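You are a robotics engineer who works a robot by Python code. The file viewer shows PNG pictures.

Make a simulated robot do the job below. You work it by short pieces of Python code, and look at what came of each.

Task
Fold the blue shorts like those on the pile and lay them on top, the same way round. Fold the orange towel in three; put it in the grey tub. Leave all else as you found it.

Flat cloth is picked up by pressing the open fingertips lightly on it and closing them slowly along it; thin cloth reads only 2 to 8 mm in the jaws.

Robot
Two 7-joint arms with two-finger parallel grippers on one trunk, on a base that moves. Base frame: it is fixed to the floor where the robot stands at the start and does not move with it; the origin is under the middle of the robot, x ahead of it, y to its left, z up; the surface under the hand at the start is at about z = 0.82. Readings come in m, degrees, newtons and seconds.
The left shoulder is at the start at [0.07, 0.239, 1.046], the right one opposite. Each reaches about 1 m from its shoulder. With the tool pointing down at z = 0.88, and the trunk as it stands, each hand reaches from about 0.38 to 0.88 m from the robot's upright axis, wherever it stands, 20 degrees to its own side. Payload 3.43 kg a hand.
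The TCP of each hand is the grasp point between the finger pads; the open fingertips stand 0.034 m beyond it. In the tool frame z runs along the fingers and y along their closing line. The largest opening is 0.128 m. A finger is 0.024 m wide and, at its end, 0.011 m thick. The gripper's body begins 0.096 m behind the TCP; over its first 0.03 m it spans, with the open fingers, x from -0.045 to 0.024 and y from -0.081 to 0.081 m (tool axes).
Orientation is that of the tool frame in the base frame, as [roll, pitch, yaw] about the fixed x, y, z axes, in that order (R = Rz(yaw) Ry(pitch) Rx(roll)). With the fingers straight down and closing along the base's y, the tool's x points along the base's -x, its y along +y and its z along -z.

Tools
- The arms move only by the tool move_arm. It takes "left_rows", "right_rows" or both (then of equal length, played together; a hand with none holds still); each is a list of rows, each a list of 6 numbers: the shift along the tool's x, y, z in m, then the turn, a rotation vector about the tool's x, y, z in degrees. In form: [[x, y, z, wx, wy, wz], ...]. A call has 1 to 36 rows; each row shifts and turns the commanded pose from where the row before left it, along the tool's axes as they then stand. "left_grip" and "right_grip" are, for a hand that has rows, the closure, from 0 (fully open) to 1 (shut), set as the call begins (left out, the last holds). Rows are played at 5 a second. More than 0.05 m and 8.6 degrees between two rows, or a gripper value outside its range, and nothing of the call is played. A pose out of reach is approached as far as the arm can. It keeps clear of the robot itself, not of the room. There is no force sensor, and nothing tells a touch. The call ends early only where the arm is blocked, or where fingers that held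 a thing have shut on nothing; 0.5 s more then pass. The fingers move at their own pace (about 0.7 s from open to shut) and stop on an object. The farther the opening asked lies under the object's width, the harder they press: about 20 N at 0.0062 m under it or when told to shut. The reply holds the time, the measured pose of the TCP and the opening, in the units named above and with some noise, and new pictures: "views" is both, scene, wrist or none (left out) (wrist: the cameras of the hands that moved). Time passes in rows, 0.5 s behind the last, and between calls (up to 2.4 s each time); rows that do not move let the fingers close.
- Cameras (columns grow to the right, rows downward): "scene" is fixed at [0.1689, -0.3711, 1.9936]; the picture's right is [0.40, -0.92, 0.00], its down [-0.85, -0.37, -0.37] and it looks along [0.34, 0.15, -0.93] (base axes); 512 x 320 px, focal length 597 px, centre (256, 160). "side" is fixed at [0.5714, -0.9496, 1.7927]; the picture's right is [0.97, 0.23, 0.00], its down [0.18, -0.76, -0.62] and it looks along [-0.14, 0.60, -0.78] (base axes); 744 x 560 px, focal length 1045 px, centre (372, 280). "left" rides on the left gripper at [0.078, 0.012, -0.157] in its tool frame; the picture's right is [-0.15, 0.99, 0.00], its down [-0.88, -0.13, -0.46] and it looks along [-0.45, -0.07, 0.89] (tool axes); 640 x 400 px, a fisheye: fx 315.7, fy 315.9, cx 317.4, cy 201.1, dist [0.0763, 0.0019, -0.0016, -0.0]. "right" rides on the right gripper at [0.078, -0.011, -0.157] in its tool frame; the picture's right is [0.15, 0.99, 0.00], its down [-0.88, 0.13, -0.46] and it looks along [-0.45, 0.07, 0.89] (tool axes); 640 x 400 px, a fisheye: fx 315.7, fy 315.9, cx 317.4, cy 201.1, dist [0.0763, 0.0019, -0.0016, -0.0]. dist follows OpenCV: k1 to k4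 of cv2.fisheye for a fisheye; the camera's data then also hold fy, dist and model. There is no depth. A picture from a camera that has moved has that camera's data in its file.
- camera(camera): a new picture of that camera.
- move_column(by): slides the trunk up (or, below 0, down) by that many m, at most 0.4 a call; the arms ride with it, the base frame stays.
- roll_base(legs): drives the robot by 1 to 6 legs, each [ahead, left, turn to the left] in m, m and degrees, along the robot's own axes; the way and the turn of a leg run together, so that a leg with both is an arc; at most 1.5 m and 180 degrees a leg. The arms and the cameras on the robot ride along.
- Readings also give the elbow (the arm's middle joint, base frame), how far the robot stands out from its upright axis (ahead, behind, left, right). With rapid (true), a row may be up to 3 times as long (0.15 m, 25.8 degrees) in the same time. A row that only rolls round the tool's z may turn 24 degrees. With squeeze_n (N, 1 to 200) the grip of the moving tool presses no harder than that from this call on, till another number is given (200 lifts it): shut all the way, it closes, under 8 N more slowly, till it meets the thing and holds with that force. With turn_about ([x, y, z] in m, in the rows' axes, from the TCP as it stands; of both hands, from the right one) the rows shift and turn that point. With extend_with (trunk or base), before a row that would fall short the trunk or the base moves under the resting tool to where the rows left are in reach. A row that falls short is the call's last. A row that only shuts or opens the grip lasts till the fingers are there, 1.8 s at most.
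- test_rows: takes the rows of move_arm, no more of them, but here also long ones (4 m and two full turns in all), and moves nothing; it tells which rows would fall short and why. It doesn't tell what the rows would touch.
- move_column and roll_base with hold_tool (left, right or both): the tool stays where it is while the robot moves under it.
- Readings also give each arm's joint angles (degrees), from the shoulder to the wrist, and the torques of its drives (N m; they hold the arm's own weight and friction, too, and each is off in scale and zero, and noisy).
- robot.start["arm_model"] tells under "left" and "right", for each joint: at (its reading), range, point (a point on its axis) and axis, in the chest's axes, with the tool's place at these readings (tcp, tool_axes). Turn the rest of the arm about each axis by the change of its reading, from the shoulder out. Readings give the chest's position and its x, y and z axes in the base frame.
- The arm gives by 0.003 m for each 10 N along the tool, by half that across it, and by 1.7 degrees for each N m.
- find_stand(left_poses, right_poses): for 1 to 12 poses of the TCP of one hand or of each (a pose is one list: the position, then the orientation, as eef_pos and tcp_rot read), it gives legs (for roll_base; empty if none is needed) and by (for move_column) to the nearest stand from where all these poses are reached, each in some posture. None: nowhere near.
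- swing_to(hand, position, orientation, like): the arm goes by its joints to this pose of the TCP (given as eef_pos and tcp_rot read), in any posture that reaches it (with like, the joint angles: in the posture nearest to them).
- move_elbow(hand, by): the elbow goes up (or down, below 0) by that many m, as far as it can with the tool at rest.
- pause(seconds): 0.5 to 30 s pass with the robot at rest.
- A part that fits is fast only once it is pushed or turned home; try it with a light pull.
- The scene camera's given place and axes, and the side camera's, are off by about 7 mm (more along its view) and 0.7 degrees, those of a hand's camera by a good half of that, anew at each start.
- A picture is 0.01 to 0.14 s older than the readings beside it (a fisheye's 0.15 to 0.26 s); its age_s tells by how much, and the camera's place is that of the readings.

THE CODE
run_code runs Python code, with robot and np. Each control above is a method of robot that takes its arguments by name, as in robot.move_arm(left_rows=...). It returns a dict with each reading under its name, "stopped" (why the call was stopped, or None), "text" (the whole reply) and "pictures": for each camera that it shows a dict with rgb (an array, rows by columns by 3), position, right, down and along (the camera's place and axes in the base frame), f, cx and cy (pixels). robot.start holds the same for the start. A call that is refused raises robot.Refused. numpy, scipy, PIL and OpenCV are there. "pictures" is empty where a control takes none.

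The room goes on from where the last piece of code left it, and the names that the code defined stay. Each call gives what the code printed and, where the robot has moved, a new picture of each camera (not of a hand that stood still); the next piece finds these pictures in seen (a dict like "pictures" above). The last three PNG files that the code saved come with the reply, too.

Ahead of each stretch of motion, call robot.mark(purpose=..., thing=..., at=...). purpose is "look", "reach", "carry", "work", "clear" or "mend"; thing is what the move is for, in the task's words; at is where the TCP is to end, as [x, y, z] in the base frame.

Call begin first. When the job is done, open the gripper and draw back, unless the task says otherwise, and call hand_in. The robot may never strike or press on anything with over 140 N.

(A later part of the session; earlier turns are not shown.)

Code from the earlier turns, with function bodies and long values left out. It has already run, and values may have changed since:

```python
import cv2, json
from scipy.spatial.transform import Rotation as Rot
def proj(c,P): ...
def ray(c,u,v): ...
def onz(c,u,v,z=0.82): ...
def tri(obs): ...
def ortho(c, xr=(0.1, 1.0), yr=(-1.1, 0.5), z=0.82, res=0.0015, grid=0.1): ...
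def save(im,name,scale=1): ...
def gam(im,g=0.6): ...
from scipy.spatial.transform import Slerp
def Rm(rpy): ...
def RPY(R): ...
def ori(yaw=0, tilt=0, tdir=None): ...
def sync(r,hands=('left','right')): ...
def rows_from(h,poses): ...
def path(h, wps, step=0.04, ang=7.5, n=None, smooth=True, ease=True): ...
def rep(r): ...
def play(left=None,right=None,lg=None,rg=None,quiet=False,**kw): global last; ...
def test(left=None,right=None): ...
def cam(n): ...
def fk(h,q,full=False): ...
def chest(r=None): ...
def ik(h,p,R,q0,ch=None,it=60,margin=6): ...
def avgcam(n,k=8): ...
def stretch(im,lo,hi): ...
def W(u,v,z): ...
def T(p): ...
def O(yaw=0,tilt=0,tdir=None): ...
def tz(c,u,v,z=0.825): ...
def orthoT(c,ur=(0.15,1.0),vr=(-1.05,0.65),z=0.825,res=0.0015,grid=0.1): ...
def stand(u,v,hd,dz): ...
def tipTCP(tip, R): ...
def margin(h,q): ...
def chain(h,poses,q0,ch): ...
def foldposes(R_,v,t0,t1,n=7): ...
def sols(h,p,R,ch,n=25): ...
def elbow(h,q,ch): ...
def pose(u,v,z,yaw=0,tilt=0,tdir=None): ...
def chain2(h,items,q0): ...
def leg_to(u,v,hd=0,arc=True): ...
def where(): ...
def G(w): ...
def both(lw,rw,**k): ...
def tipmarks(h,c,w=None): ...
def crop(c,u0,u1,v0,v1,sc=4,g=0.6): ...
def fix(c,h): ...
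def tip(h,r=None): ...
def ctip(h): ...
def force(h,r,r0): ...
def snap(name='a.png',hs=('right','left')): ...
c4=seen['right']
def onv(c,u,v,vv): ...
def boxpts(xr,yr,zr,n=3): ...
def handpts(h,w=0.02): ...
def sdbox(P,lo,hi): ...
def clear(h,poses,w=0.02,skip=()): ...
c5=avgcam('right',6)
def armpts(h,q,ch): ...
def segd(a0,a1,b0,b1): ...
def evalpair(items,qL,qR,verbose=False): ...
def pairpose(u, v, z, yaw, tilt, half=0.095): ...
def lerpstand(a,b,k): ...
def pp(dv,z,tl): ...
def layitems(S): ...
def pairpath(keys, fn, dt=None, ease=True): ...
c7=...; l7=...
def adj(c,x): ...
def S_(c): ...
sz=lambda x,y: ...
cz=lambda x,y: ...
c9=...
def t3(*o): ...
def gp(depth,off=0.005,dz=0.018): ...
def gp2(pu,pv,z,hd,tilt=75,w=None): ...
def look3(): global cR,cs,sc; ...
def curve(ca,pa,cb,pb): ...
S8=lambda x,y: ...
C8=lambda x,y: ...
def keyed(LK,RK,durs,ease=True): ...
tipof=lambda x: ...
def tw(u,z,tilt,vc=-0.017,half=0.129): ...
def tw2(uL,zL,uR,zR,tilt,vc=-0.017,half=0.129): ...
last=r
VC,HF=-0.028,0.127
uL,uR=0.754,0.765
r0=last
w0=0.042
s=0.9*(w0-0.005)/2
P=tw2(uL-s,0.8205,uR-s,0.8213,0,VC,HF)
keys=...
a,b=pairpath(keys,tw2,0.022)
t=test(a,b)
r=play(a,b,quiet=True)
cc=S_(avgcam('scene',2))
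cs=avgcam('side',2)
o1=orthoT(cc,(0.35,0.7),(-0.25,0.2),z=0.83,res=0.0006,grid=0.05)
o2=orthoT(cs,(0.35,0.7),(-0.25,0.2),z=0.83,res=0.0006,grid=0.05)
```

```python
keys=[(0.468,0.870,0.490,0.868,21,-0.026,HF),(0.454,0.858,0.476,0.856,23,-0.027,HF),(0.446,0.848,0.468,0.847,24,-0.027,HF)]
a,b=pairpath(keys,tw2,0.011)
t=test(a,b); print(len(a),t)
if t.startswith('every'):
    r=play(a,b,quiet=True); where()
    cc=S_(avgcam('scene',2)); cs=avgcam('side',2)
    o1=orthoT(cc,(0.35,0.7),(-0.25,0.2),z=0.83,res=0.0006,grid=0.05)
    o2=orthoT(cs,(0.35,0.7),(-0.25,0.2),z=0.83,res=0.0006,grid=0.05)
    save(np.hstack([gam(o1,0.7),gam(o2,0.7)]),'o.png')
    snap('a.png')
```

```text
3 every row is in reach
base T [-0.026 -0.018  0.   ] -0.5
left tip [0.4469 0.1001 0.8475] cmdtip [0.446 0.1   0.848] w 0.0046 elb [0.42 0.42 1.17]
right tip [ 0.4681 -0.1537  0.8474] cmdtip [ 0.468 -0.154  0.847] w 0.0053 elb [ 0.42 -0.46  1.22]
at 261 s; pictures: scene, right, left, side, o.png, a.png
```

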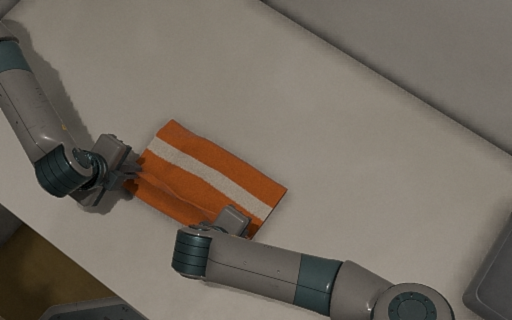

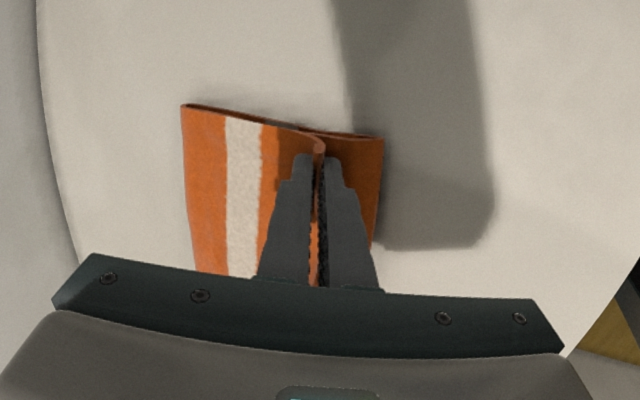

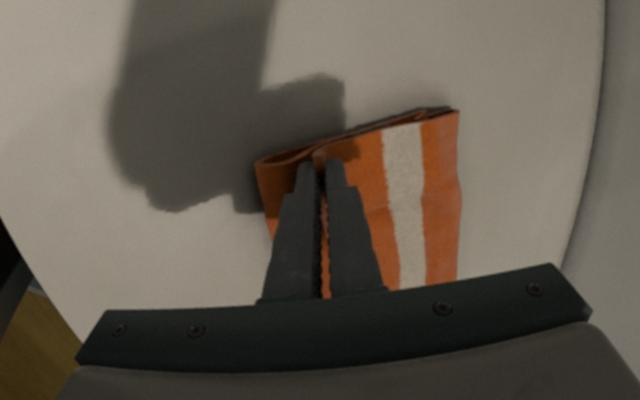

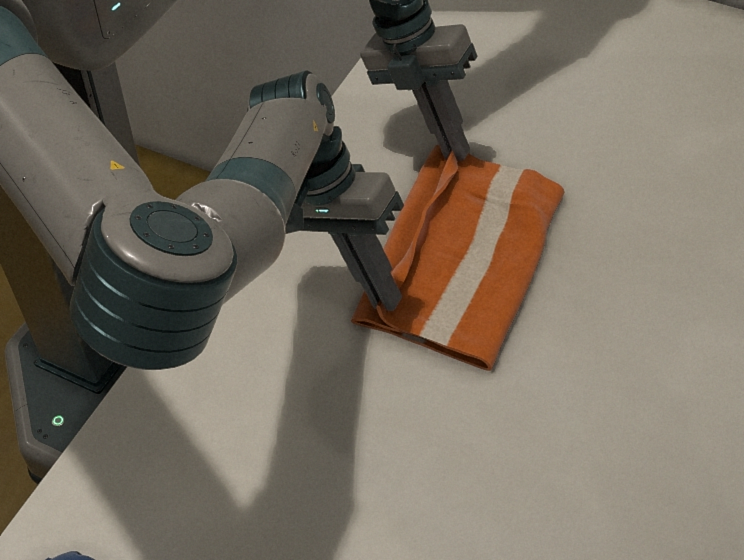

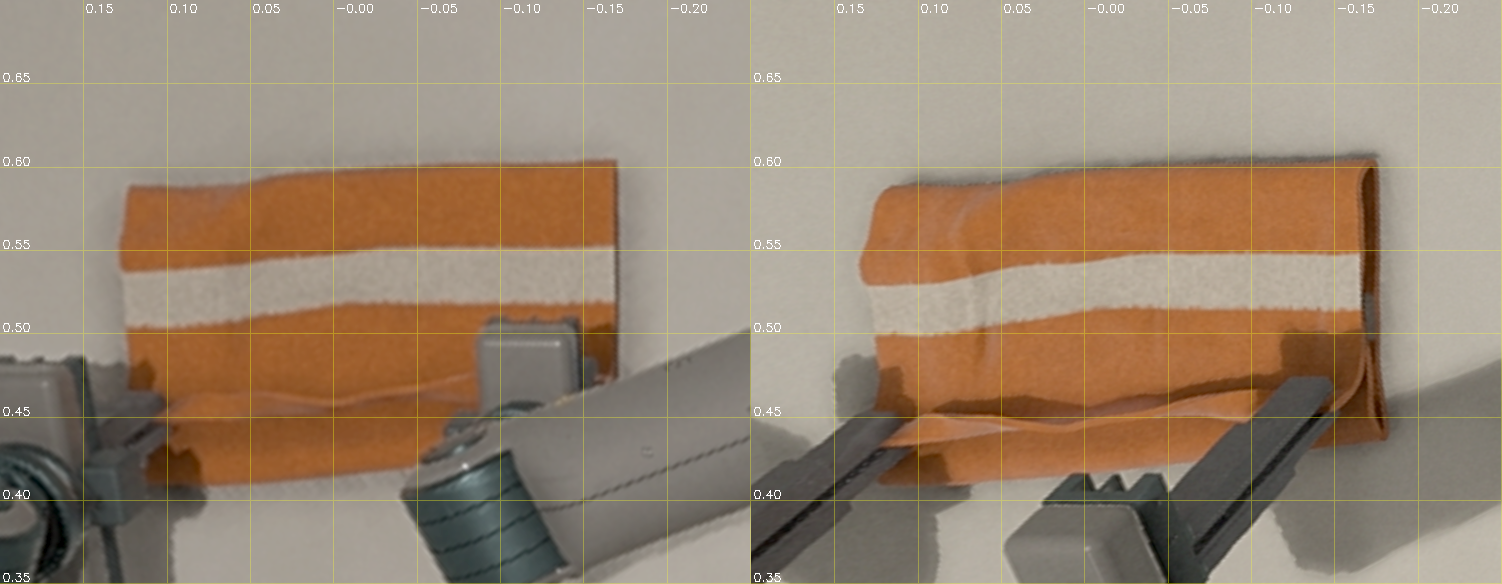

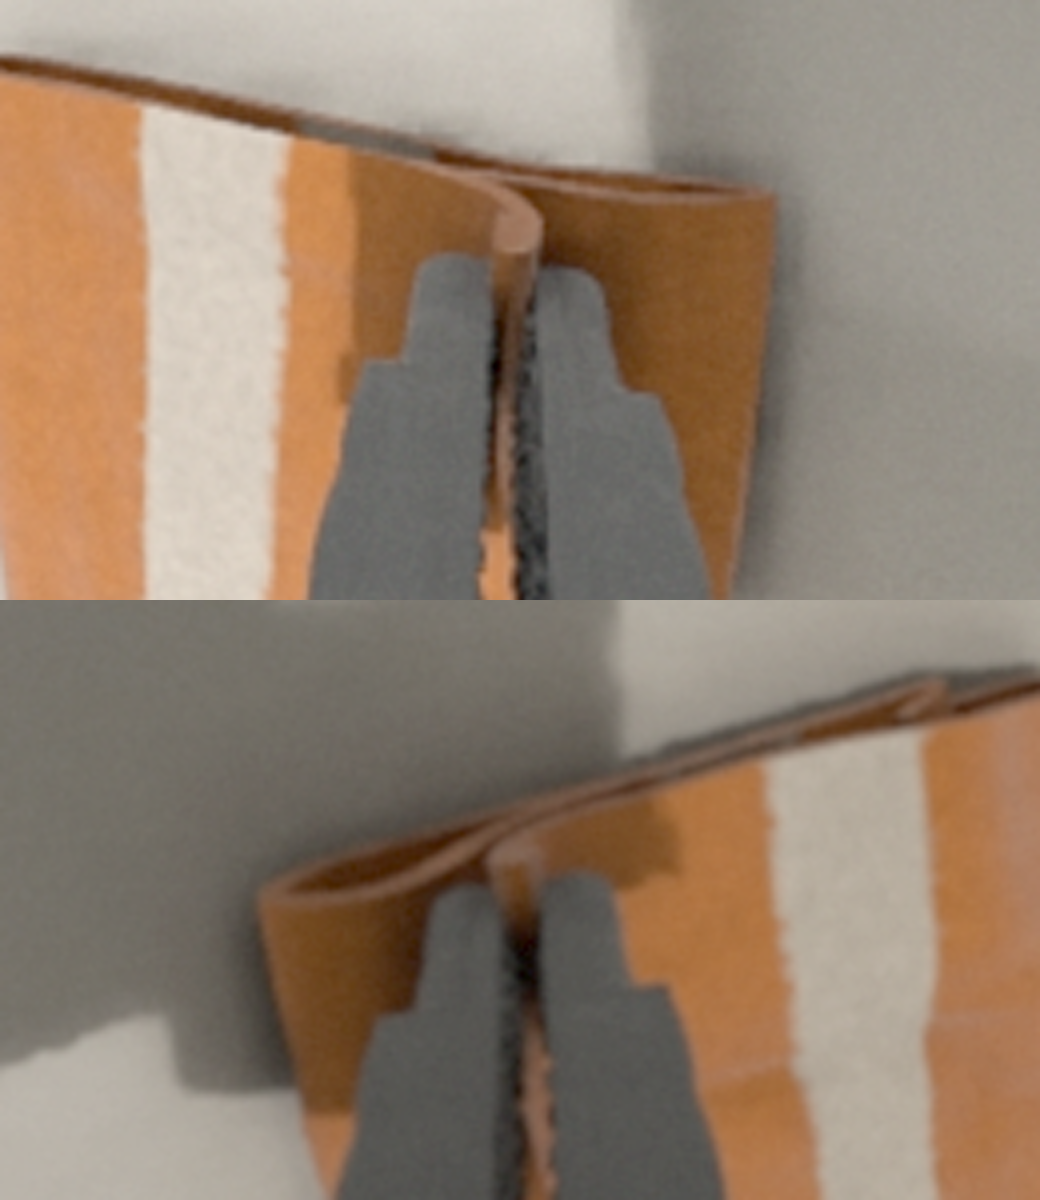

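```python
robot.mark(purpose="clear",thing="orange towel: let go of the last third",at=list(map(float,tw2(0.40,0.849,0.422,0.848,12,-0.027,HF)[0][0])))
keys=[(0.445,0.8515,0.467,0.8505,24,-0.027,HF),(0.436,0.852,0.458,0.851,22,-0.027,HF),(0.418,0.8505,0.440,0.849,17,-0.027,HF),(0.398,0.849,0.420,0.847,12,-0.027,HF)]
a,b=pairpath(keys,tw2,0.012)
P=tw2(*keys[0]); a=[P[0]]+a; b=[P[1]]+b
t=test(a,b); print(len(a),t)
if t.startswith('every'):
    r=play(a,b,lg=G(0.026),rg=G(0.026),quiet=True); where()
    cc=S_(avgcam('scene',2)); cs=avgcam('side',2)
    o1=orthoT(cc,(0.35,0.7),(-0.25,0.2),z=0.83,res=0.0006,grid=0.05)
    o2=orthoT(cs,(0.35,0.7),(-0.25,0.2),z=0.83,res=0.0006,grid=0.05)
    save(np.hstack([gam(o1,0.7),gam(o2,0.7)]),'o.png')
    snap('a.png')
```

```text
5 every row is in reach
base T [-0.026 -0.018  0.   ] -0.5
left tip [0.3993 0.1002 0.8482] cmdtip [0.398 0.1   0.849] w 0.0256 elb [0.42 0.42 1.18]
right tip [ 0.4198 -0.1545  0.8471] cmdtip [ 0.42  -0.154  0.847] w 0.0262 elb [ 0.42 -0.47  1.23]
at 262 s; pictures: scene, right, left, side, o.png, a.png
```

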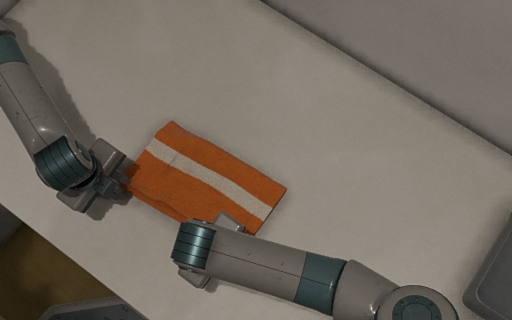

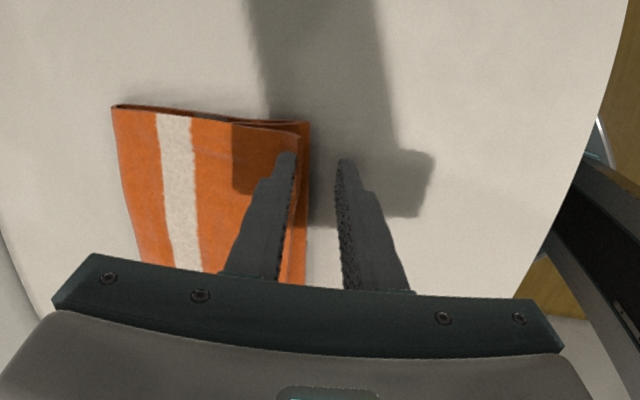

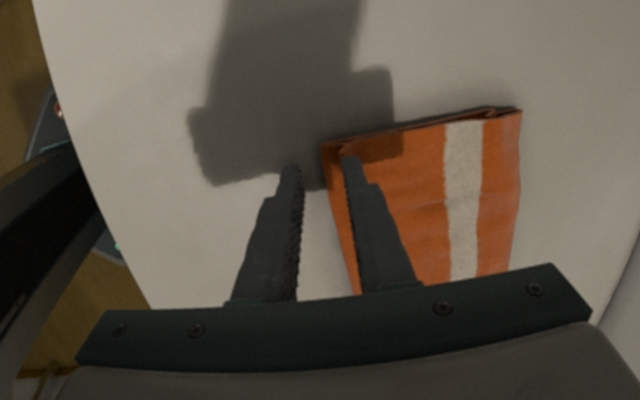

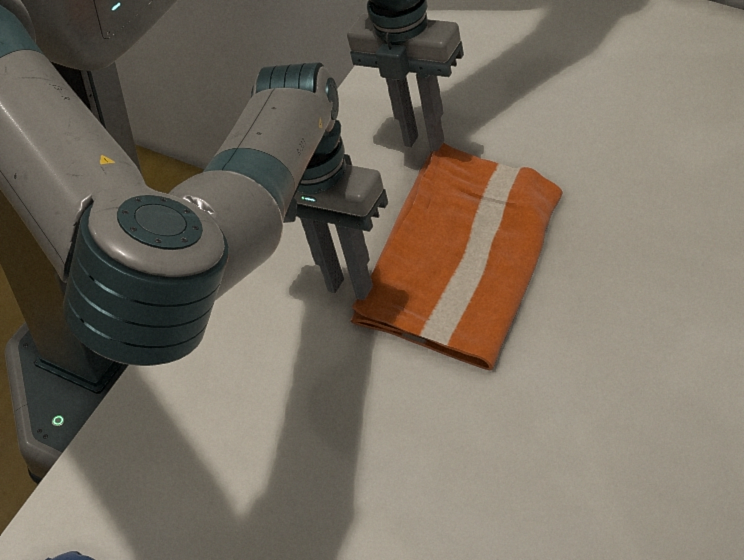

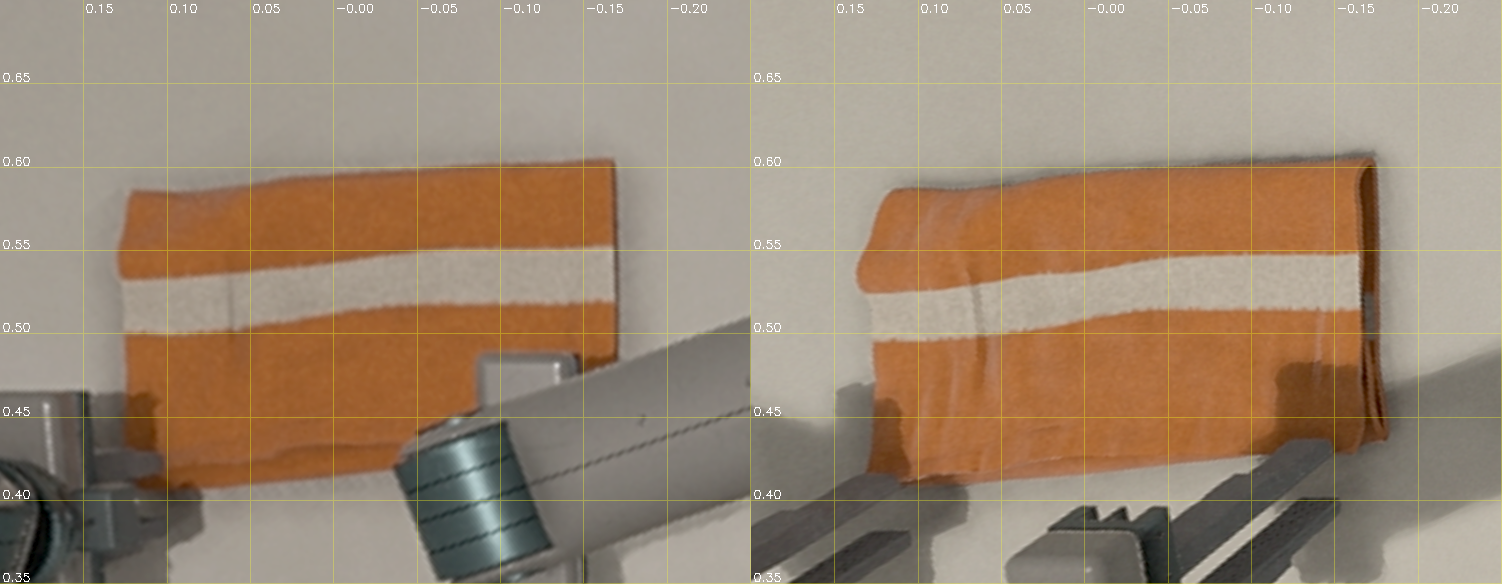

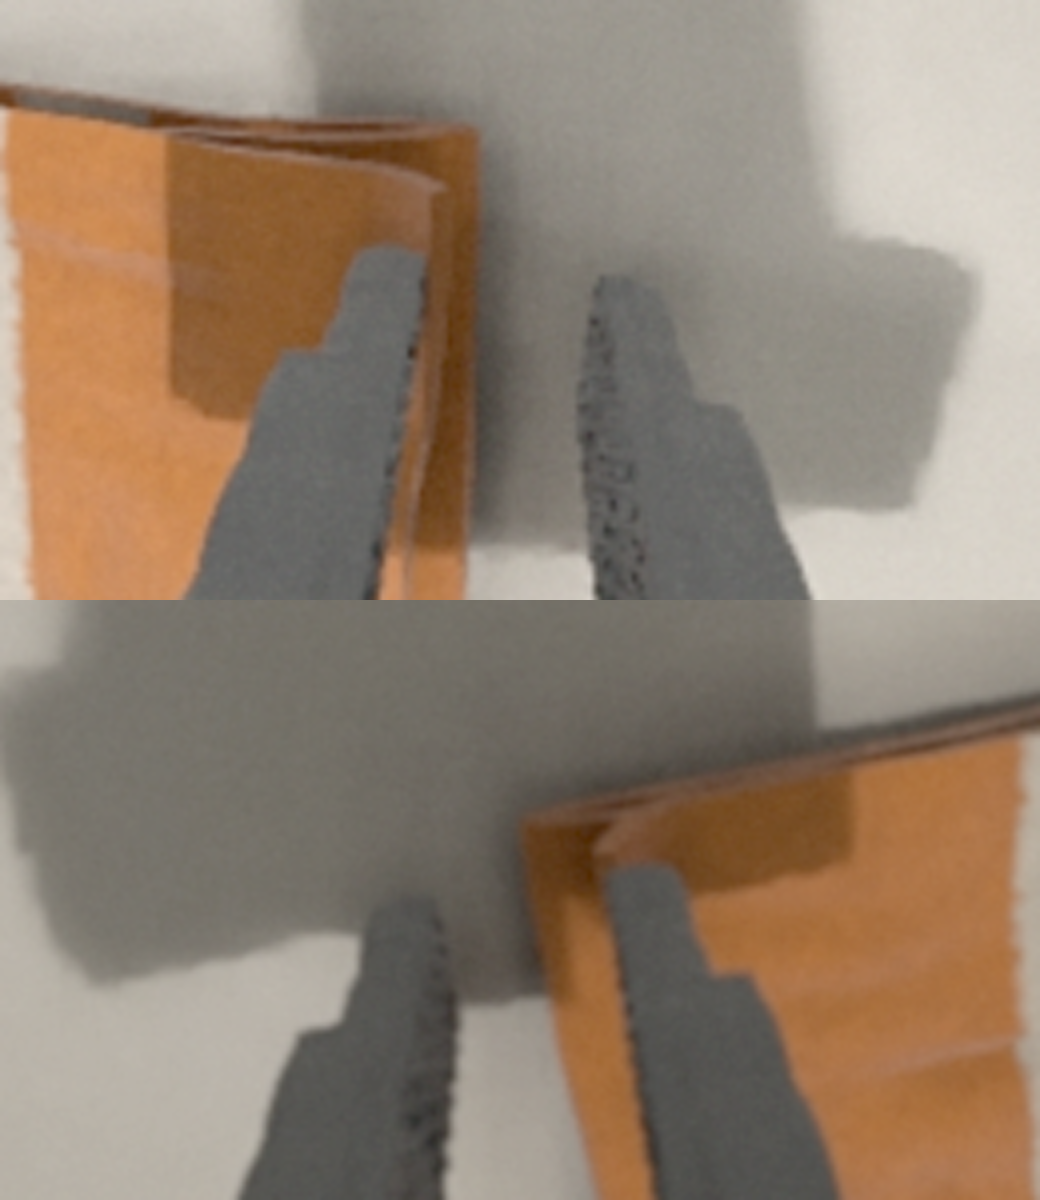

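```python
names=['c1','c2','c3','l3','c4','l4','c5','l5','c6','c7','l7','c8','l8','l9','c9','l10','c10','cR','cL']
ims=[]
for n in names:
    c=globals()[n]
    im=cv2.resize(gam(c['rgb'],0.7),(400,250)).copy(); cv2.putText(im,n+' '+str(T(c['position']).round(2)),(5,15),0,0.45,(255,255,0),1); ims.append(im)
while len(ims)%4: ims.append(np.zeros_like(ims[0]))
save(np.vstack([np.hstack(ims[i:i+4]) for i in range(0,len(ims),4)]),'a.png')
save(gam(robot.start['pictures']['side']['rgb'],0.6),'b.png')
```

```text
at 262 s; pictures: a.png, b.png
```

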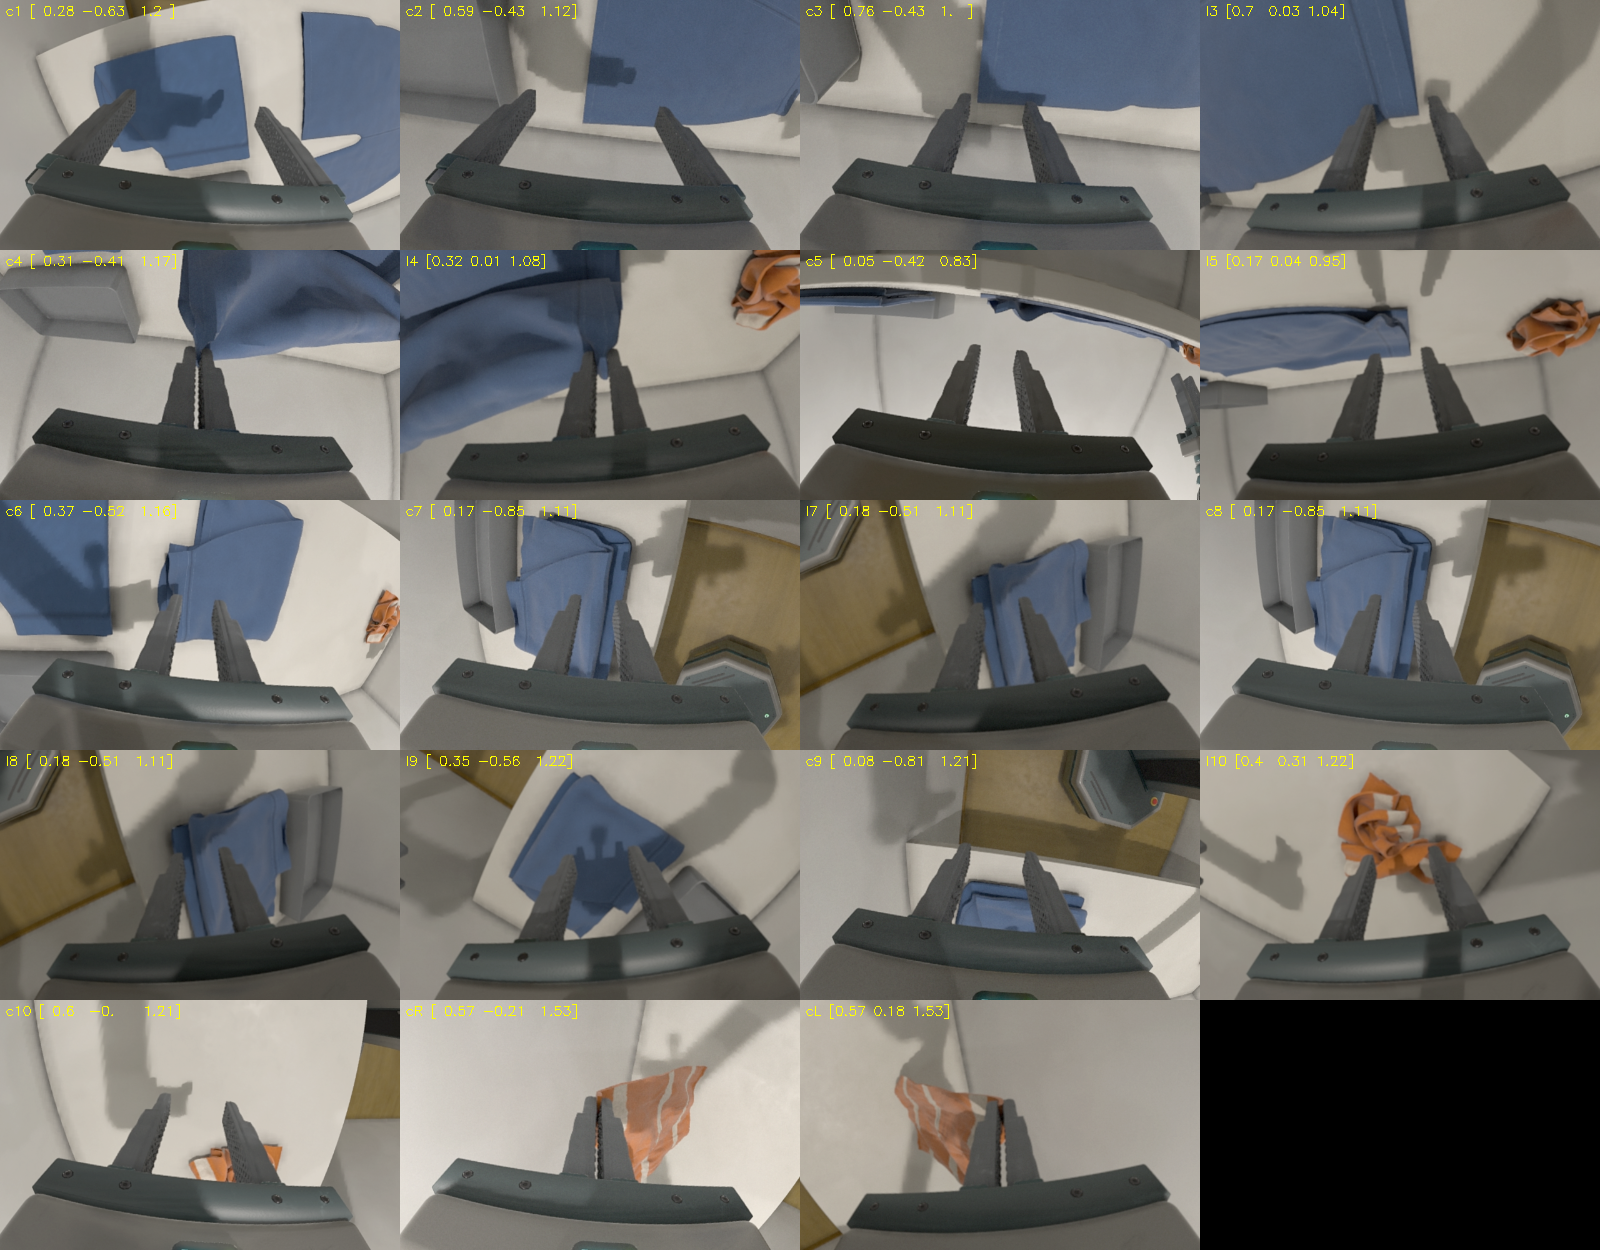

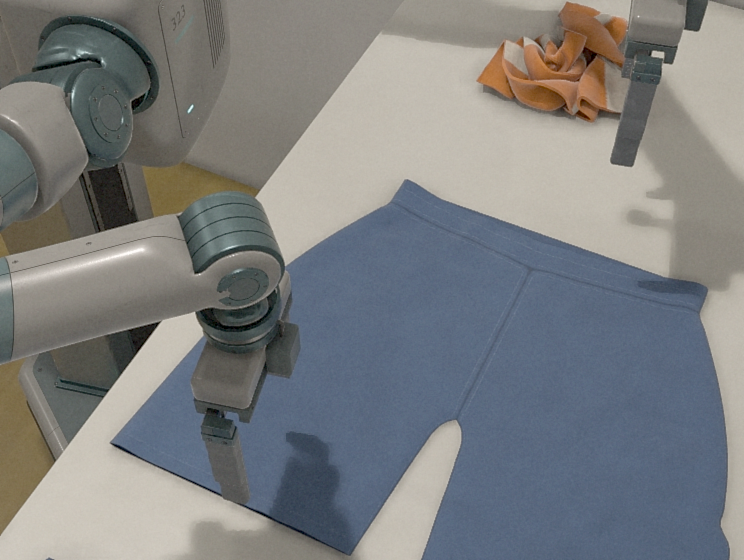

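```python
save(np.vstack([np.hstack([gam(c9['rgb'],0.6),gam(c5['rgb'],0.6)]),np.hstack([gam(l7['rgb'],0.6),gam(c7['rgb'],0.6)])]),'a.png')
save(crop(c4,0,280,0,200,5),'b.png')
```

```text
at 262 s; pictures: a.png, b.png
```

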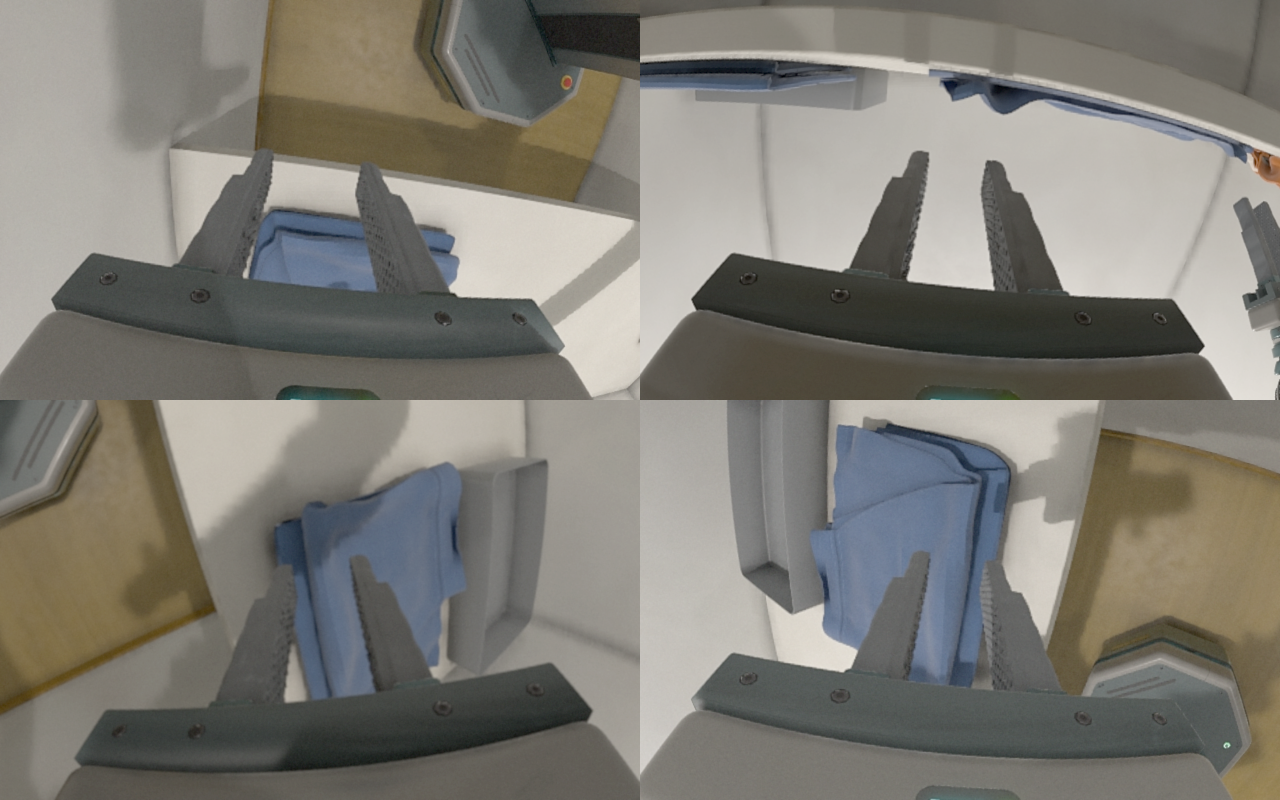

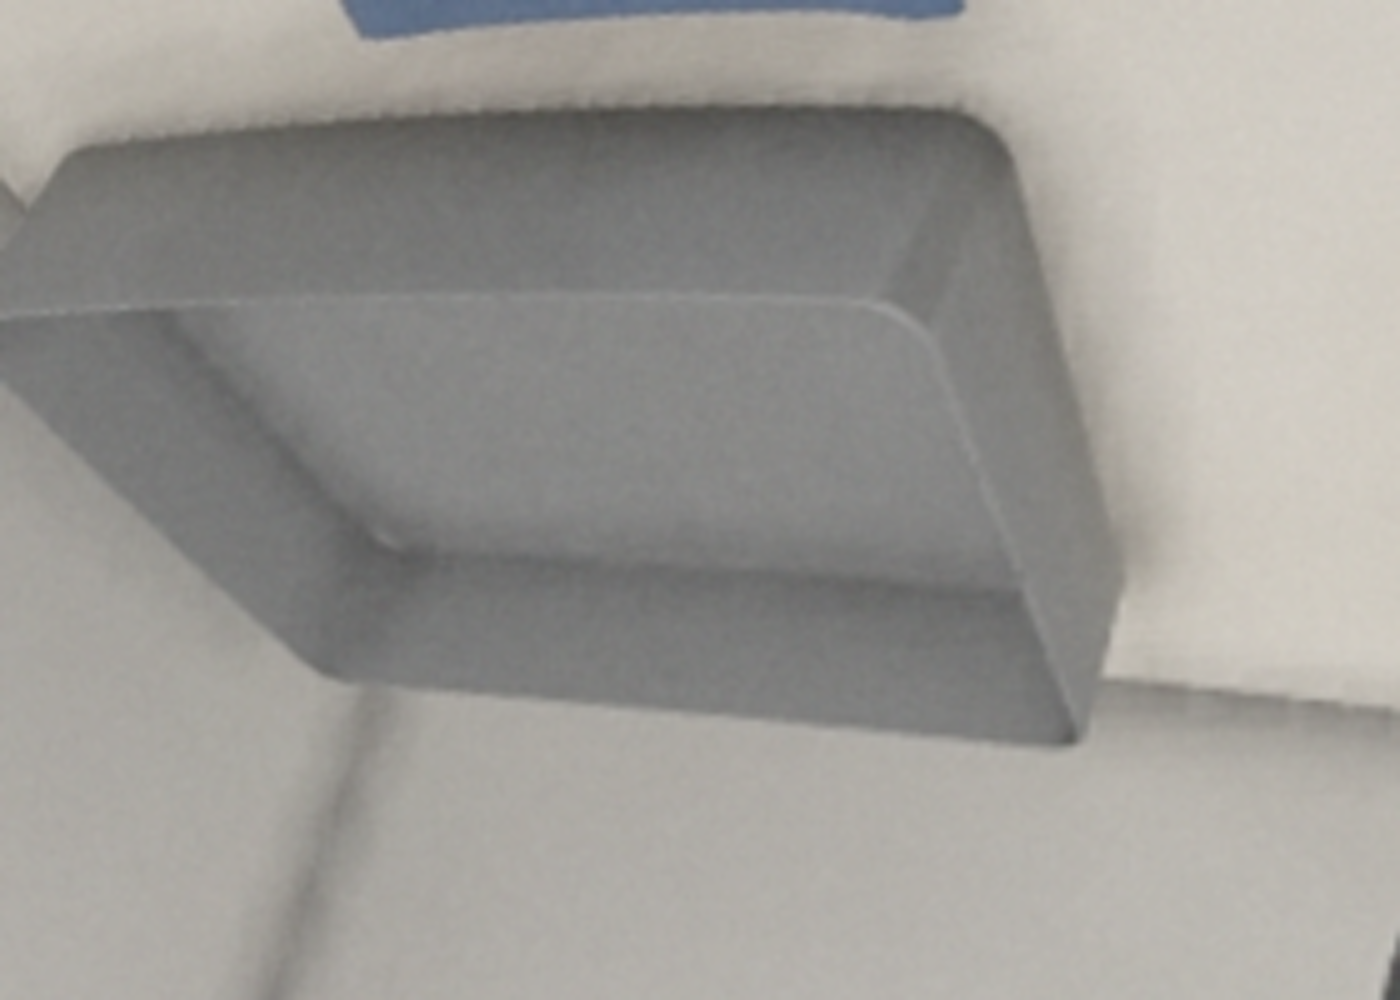

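```python
qL=np.array(last['left_joint angles']);qR=np.array(last['right_joint angles'])
HF2=0.08; VT=-0.75
def rel(ps,chA,chB):
    # pose given for stand B, as it is when the robot stands at A
    p,R=ps; M=chA[1]@chB[1].T
    return chA[0]+M@(p-chB[0]),Rot.from_matrix(M)*R
def interp(P,Q,n):
    sl=Slerp([0,1],Rot.concatenate([P[1],Q[1]])); return [(P[0]*(1-k)+Q[0]*k,sl(k)) for k in np.arange(1,n+1)/n]
S0=(-0.026,-0.018,-0.5,0.168)
def trial(S,verbose=False,hover=(0.78,1.06,8)):
    A=stand(*S0[:3],S[3]); B=stand(*S)
    st=tw(0.46,0.98,5,-0.027,HF2); hv=tw(*hover,VT,HF2)
    it=[(*tw(0.46,0.83,6,-0.027,HF2),stand(*S0)),(*st,stand(*S0))]
    it+=[(l,r_,A) for l,r_ in zip(interp(st[0],rel(hv[0],A,B),4),interp(st[1],rel(hv[1],A,B),4))]
    o1,q1,q2=evalpair(it,qL,qR,verbose)
    it=[(*tw(u,z,t,VT,HF2),B) for u,z,t in[hover,(0.835,0.97,10),(0.78,0.91,14),(0.715,0.85,14),(0.68,0.86,5),(0.68,1.0,5)]]
    o2,q1,q2=evalpair(it,q1,q2,verbose)
    return o1,o2
import time; t0=time.time(); res=[]
for bu in(0.03,0.07):
  for bv in(-0.40,-0.47,-0.54):
    for hd in(-15,-25,-35):
        o1,o2=trial((bu,bv,hd,0.168)); res.append((bu,bv,hd,o1,o2)); print(bu,bv,hd,o1['err'],o1['m'],o1['dd'],o2)
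print(time.time()-t0)
```

```text
0.03 -0.4 -15 0.002 3.536 0.159 {'err': 0.639, 'm': 1.0, 'wall': 0.132, 'dd': 0.008, 'body': 0.454, 'ez': 1.181}
0.03 -0.4 -25 0.017 1.42 0.155 {'err': 0.493, 'm': 1.0, 'wall': 0.25, 'dd': 0.014, 'body': 0.454, 'ez': 1.174}
0.03 -0.4 -35 0.061 11.054 0.153 {'err': 0.101, 'm': 10.19, 'wall': 0.127, 'dd': 0.156, 'body': 0.49, 'ez': 1.178}
0.03 -0.47 -15 0.0 20.313 0.159 {'err': 0.0, 'm': 17.597, 'wall': -0.011, 'dd': 0.16, 'body': 0.519, 'ez': 1.199}
0.03 -0.47 -25 0.002 3.437 0.156 {'err': 0.427, 'm': 1.0, 'wall': 0.198, 'dd': 0.055, 'body': 0.454, 'ez': 1.166}
0.03 -0.47 -35 0.051 7.686 0.153 {'err': 0.096, 'm': 4.345, 'wall': 0.071, 'dd': 0.158, 'body': 0.467, 'ez': 1.177}
0.03 -0.54 -15 0.0 20.313 0.159 {'err': 0.0, 'm': 24.086, 'wall': -0.047, 'dd': 0.16, 'body': 0.539, 'ez': 1.201}
0.03 -0.54 -25 0.0 12.327 0.156 {'err': 0.041, 'm': 11.895, 'wall': -0.014, 'dd': 0.16, 'body': 0.492, 'ez': 1.204}
0.03 -0.54 -35 0.078 6.171 0.153 {'err': 0.129, 'm': 1.0, 'wall': 0.027, 'dd': 0.16, 'body': 0.454, 'ez': 1.16}
0.07 -0.4 -15 0.0 14.688 0.159 {'err': 0.0, 'm': 6.611, 'wall': 0.008, 'dd': 0.16, 'body': 0.477, 'ez': 1.19}
0.07 -0.4 -25 0.0 20.313 0.156 {'err': 0.503, 'm': 1.0, 'wall': 0.14, 'dd': 0.022, 'body': 0.454, 'ez': 1.182}
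0.07 -0.4 -35 0.027 14.231 0.153 {'err': 0.067, 'm': 13.243, 'wall': 0.081, 'dd': 0.156, 'body': 0.5, 'ez': 1.197}
0.07 -0.47 -15 0.0 20.313 0.159 {'err': 0.0, 'm': 24.274, 'wall': -0.036, 'dd': 0.16, 'body': 0.542, 'ez': 1.202}
0.07 -0.47 -25 0.0 20.313 0.156 {'err': 0.0, 'm': 12.811, 'wall': -0.008, 'dd': 0.16, 'body': 0.501, 'ez': 1.205}
0.07 -0.47 -35 0.004 1.99 0.153 {'err': 0.292, 'm': 1.0, 'wall': 0.204, 'dd': 0.158, 'body': 0.452, 'ez': 1.157}
0.07 -0.54 -15 0.0 20.313 0.159 {'err': 0.0, 'm': 25.141, 'wall': -0.072, 'dd': 0.16, 'body': 0.57, 'ez': 1.204}
0.07 -0.54 -25 0.0 20.313 0.156 {'err': 0.0, 'm': 13.141, 'wall': -0.044, 'dd': 0.16, 'body': 0.501, 'ez': 1.205}
0.07 -0.54 -35 0.0 2.096 0.153 {'err': 0.075, 'm': 2.096, 'wall': -0.014, 'dd': 0.16, 'body': 0.454, 'ez': 1.174}
0.9933793544769287
at 262 s; pictures: none, as the robot has not moved
```

```python
def elbshift(h,q,ps,ch,dz):
    q=np.array(q,float); z0=armpts(h,q,ch)[1][2]
    for k in range(200):
        z=armpts(h,q,ch)[1][2]
        if (z-z0)*np.sign(dz)>=abs(dz): break
        P,Q,pts,axs=fk(h,q,True); J=np.vstack([np.cross(axs,P-pts).T,0.3*axs.T]); n=np.linalg.svd(J)[2][-1]
        if (armpts(h,q+0.5*n,ch)[1][2]-z)*dz<0: n=-n
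        q2=q+1.5*n
        if margin(h,q2)<5: break
        q,_,_=ik(h,*ps,q2,ch,it=5)
    return q
LAY=[(0.83,0.97,26),(0.78,0.91,18),(0.715,0.845,8),(0.68,0.86,2),(0.68,0.96,2)]
def trial(S,de=0,verbose=False,hover=(0.80,1.05,22),lay=None):
    A=stand(*S0[:3],S[3]); B=stand(*S)
    st=tw(0.46,0.98,8,-0.027,HF2); hv=tw(*hover,VT,HF2)
    it=[(*tw(0.46,0.83,6,-0.027,HF2),stand(*S0)),(*st,stand(*S0))]
    o0,q1,q2=evalpair(it,qL,qR,verbose)
    if de: q2=elbshift('right',q2,st[1],stand(*S0),de)
    it=[(l,r_,A) for l,r_ in zip(interp(st[0],rel(hv[0],A,B),4),interp(st[1],rel(hv[1],A,B),4))]
    o1,q1,q2=evalpair(it,q1,q2,verbose)
    it=[(*tw(u,z,t,VT,HF2),B) for u,z,t in[hover]+(lay or LAY)]
    o2,q1,q2=evalpair(it,q1,q2,verbose)
    return o1,o2
res=[]
for de in(0,0.15,-0.2,-0.3):
 for dz in(0.168,0.25):
  for bu in(0.0,0.03,0.06):
   for bv in(-0.32,-0.36,-0.40,-0.44):
    for hd in(-15,-20,-25,-30):
        o1,o2=trial((bu,bv,hd,dz),de)
        if max(o1['err'],o2['err'])<0.002 and min(o1['m'],o2['m'])>8: res.append((o2['wall'],de,dz,bu,bv,hd,min(o1['m'],o2['m']),o2['dd'],o2['ez']))
for de in(0,0.15,-0.2,-0.3):
    for x in sorted([x for x in res if x[1]==de],reverse=True)[:6]: print(x)
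    print()
```

```text
(0.154, 0, 0.168, 0.03, -0.32, -25, 8.396, 0.15, 1.167)
(0.151, 0, 0.25, 0.06, -0.32, -30, 13.146, 0.152, 1.206)
(0.148, 0, 0.168, 0.06, -0.32, -30, 21.575, 0.156, 1.176)
(0.125, 0, 0.168, 0.0, -0.36, -20, 9.298, 0.158, 1.163)
(0.124, 0, 0.25, 0.06, -0.32, -25, 18.867, 0.16, 1.201)
(0.121, 0, 0.168, 0.06, -0.32, -25, 20.077, 0.16, 1.171)

(0.163, 0.15, 0.168, 0.03, -0.32, -25, 8.39, 0.15, 1.167)
(0.157, 0.15, 0.25, 0.06, -0.32, -30, 13.144, 0.152, 1.207)
(0.157, 0.15, 0.168, 0.06, -0.32, -30, 21.574, 0.156, 1.177)
(0.135, 0.15, 0.168, 0.0, -0.36, -20, 9.298, 0.158, 1.163)
(0.133, 0.15, 0.168, 0.06, -0.32, -25, 20.077, 0.16, 1.171)
(0.132, 0.15, 0.25, 0.06, -0.32, -25, 18.867, 0.16, 1.201)

(0.153, -0.2, 0.25, 0.06, -0.32, -30, 13.154, 0.152, 1.178)
(0.153, -0.2, 0.168, 0.03, -0.32, -25, 8.399, 0.15, 1.144)
(0.146, -0.2, 0.168, 0.06, -0.32, -30, 21.411, 0.156, 1.143)
(0.125, -0.2, 0.25, 0.06, -0.32, -25, 18.867, 0.16, 1.173)
(0.123, -0.2, 0.168, 0.0, -0.36, -20, 9.298, 0.158, 1.144)
(0.121, -0.2, 0.25, 0.03, -0.36, -25, 21.547, 0.16, 1.176)

(0.153, -0.3, 0.25, 0.06, -0.32, -30, 13.154, 0.152, 1.178)
(0.153, -0.3, 0.168, 0.03, -0.32, -25, 8.399, 0.15, 1.144)
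(0.146, -0.3, 0.168, 0.06, -0.32, -30, 21.411, 0.156, 1.143)
(0.125, -0.3, 0.25, 0.06, -0.32, -25, 18.867, 0.16, 1.173)
(0.123, -0.3, 0.168, 0.0, -0.36, -20, 9.298, 0.158, 1.144)
(0.121, -0.3, 0.25, 0.03, -0.36, -25, 21.547, 0.16, 1.176)
at 262 s; pictures: none, as the robot has not moved
```

```python
vL,vR=0.077,-0.112; VC2,HF2=(vL+vR)/2,(vL-vR)/2
robot.mark(purpose="reach",thing="orange towel: near edge of the folded towel",at=list(map(float,tw2(0.430,0.824,0.448,0.824,6,VC2,HF2)[0][0])))
keys=[(0.398,0.849,0.420,0.847,12,-0.027,HF),(0.410,0.864,0.431,0.862,9,-0.023,0.114),(0.428,0.856,0.446,0.854,6,VC2,HF2+0.002),(0.430,0.846,0.448,0.846,6,VC2,HF2)]
a,b=pairpath(keys,tw2,0.016)
t=test(a,b); print(len(a),t)
if t.startswith('every'):
    r0=play(a,b,lg=G(0.058),rg=G(0.058),quiet=True); where()
    snap('a.png')
    cr=fix(cam('right'),'right'); cl=fix(cam('left'),'left')
    o1=orthoT(cl,(0.38,0.50),(0.0,0.14),z=0.829,res=0.0002,grid=0.01)
    o2=orthoT(cr,(0.38,0.50),(-0.19,-0.05),z=0.829,res=0.0002,grid=0.01)
    save(np.hstack([gam(o1,0.7),gam(o2,0.7)]),'o.png')
```

```text
5 every row is in reach
base T [-0.026 -0.018  0.   ] -0.5
left tip [0.4316 0.0775 0.8457] cmdtip [0.43  0.077 0.846] w 0.0575 elb [0.43 0.41 1.19]
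right tip [ 0.448  -0.112   0.8462] cmdtip [ 0.448 -0.112  0.846] w 0.0582 elb [ 0.44 -0.43  1.23]
at 264 s; pictures: scene, right, left, side, a.png, o.png
```

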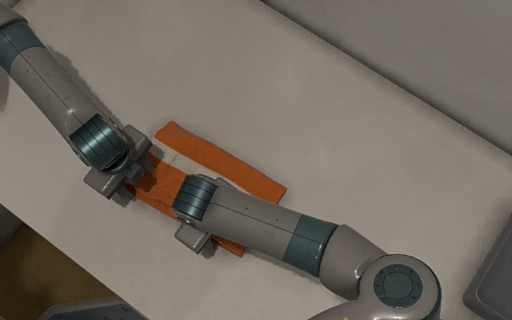

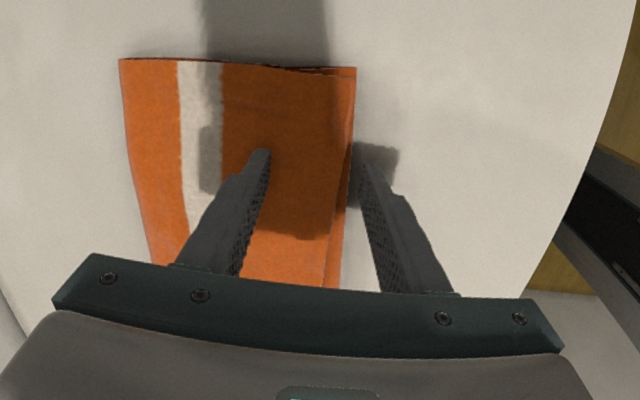

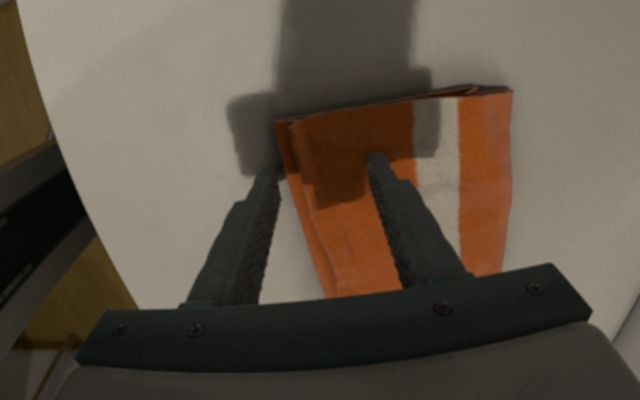

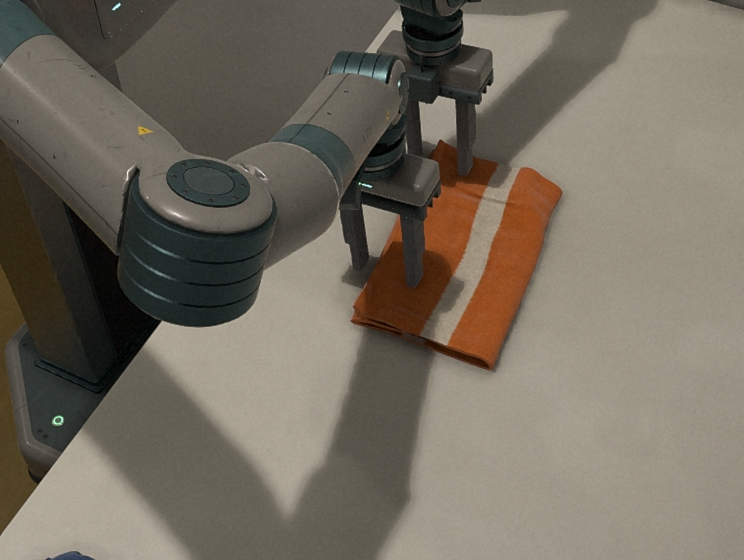

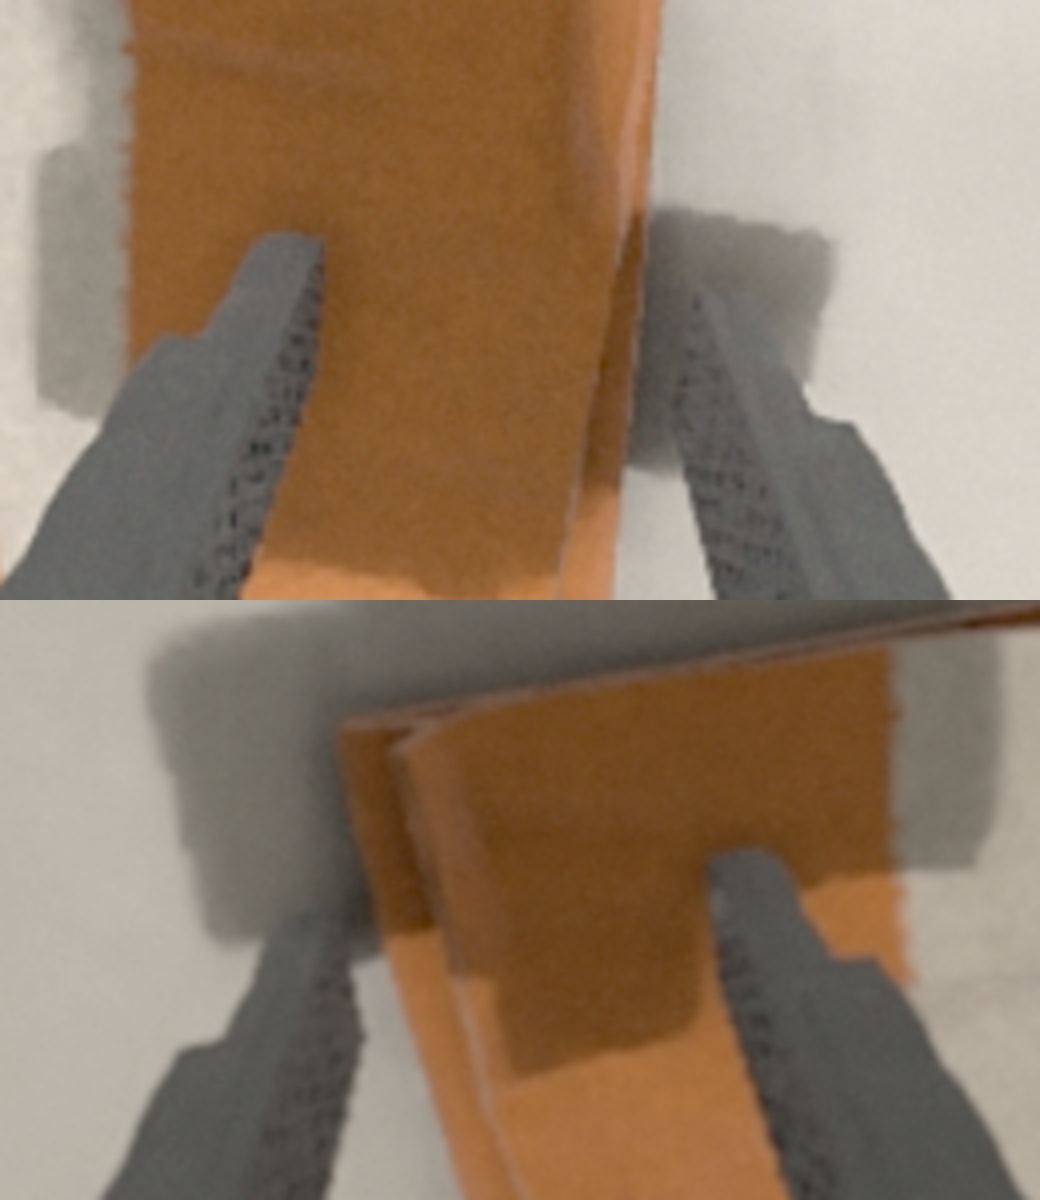

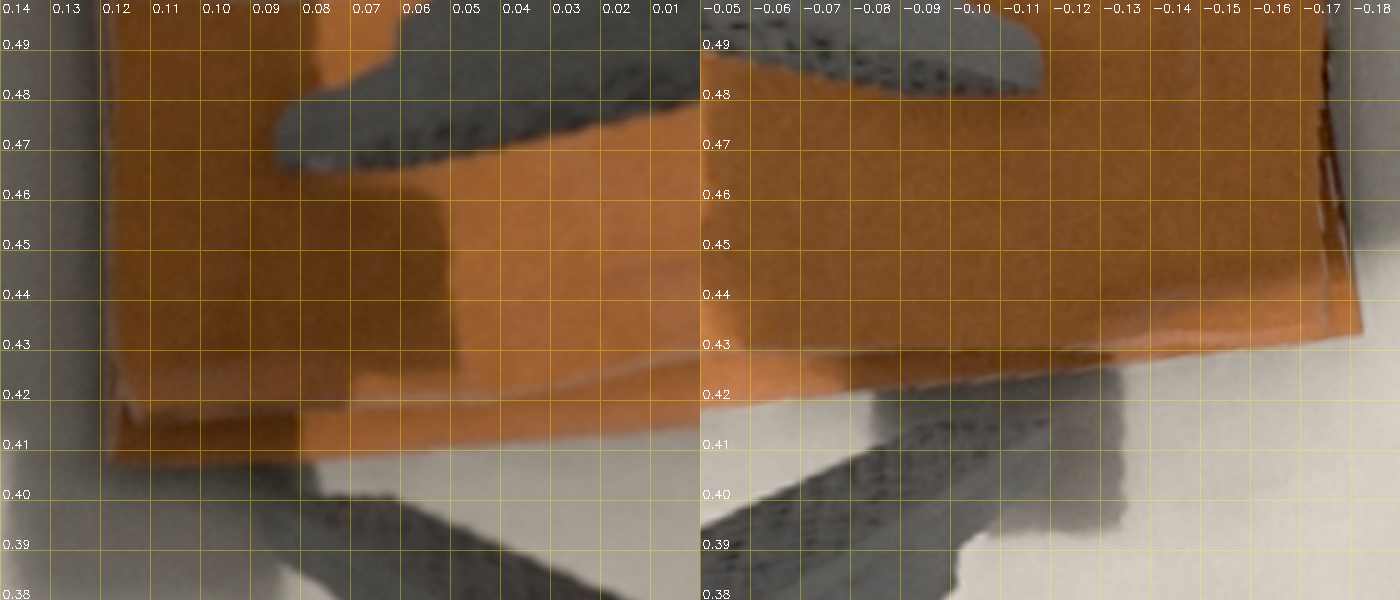

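```python
uL,uR=0.428,0.444
P=[tw2(uL,z,uR,z,6,VC2,HF2) for z in(0.836,0.828,0.8243)]
r=play([p[0] for p in P],[p[1] for p in P],quiet=True); where()
fl,fr=force('left',r,r0),force('right',r,r0); print(fl,fr)
snap('a.png')
```

```text
base T [-0.026 -0.018  0.   ] -0.5
left tip [0.4297 0.0778 0.8256] cmdtip [0.428  0.077  0.8243] w 0.0578 elb [0.43 0.4  1.18]
right tip [ 0.4444 -0.1121  0.8259] cmdtip [ 0.444  -0.112   0.8243] w 0.0584 elb [ 0.44 -0.43  1.22]
[ 2.4 -0.2  1.8] [ 1.5 -0.1  2.5]
at 265 s; pictures: scene, right, left, side, a.png
```

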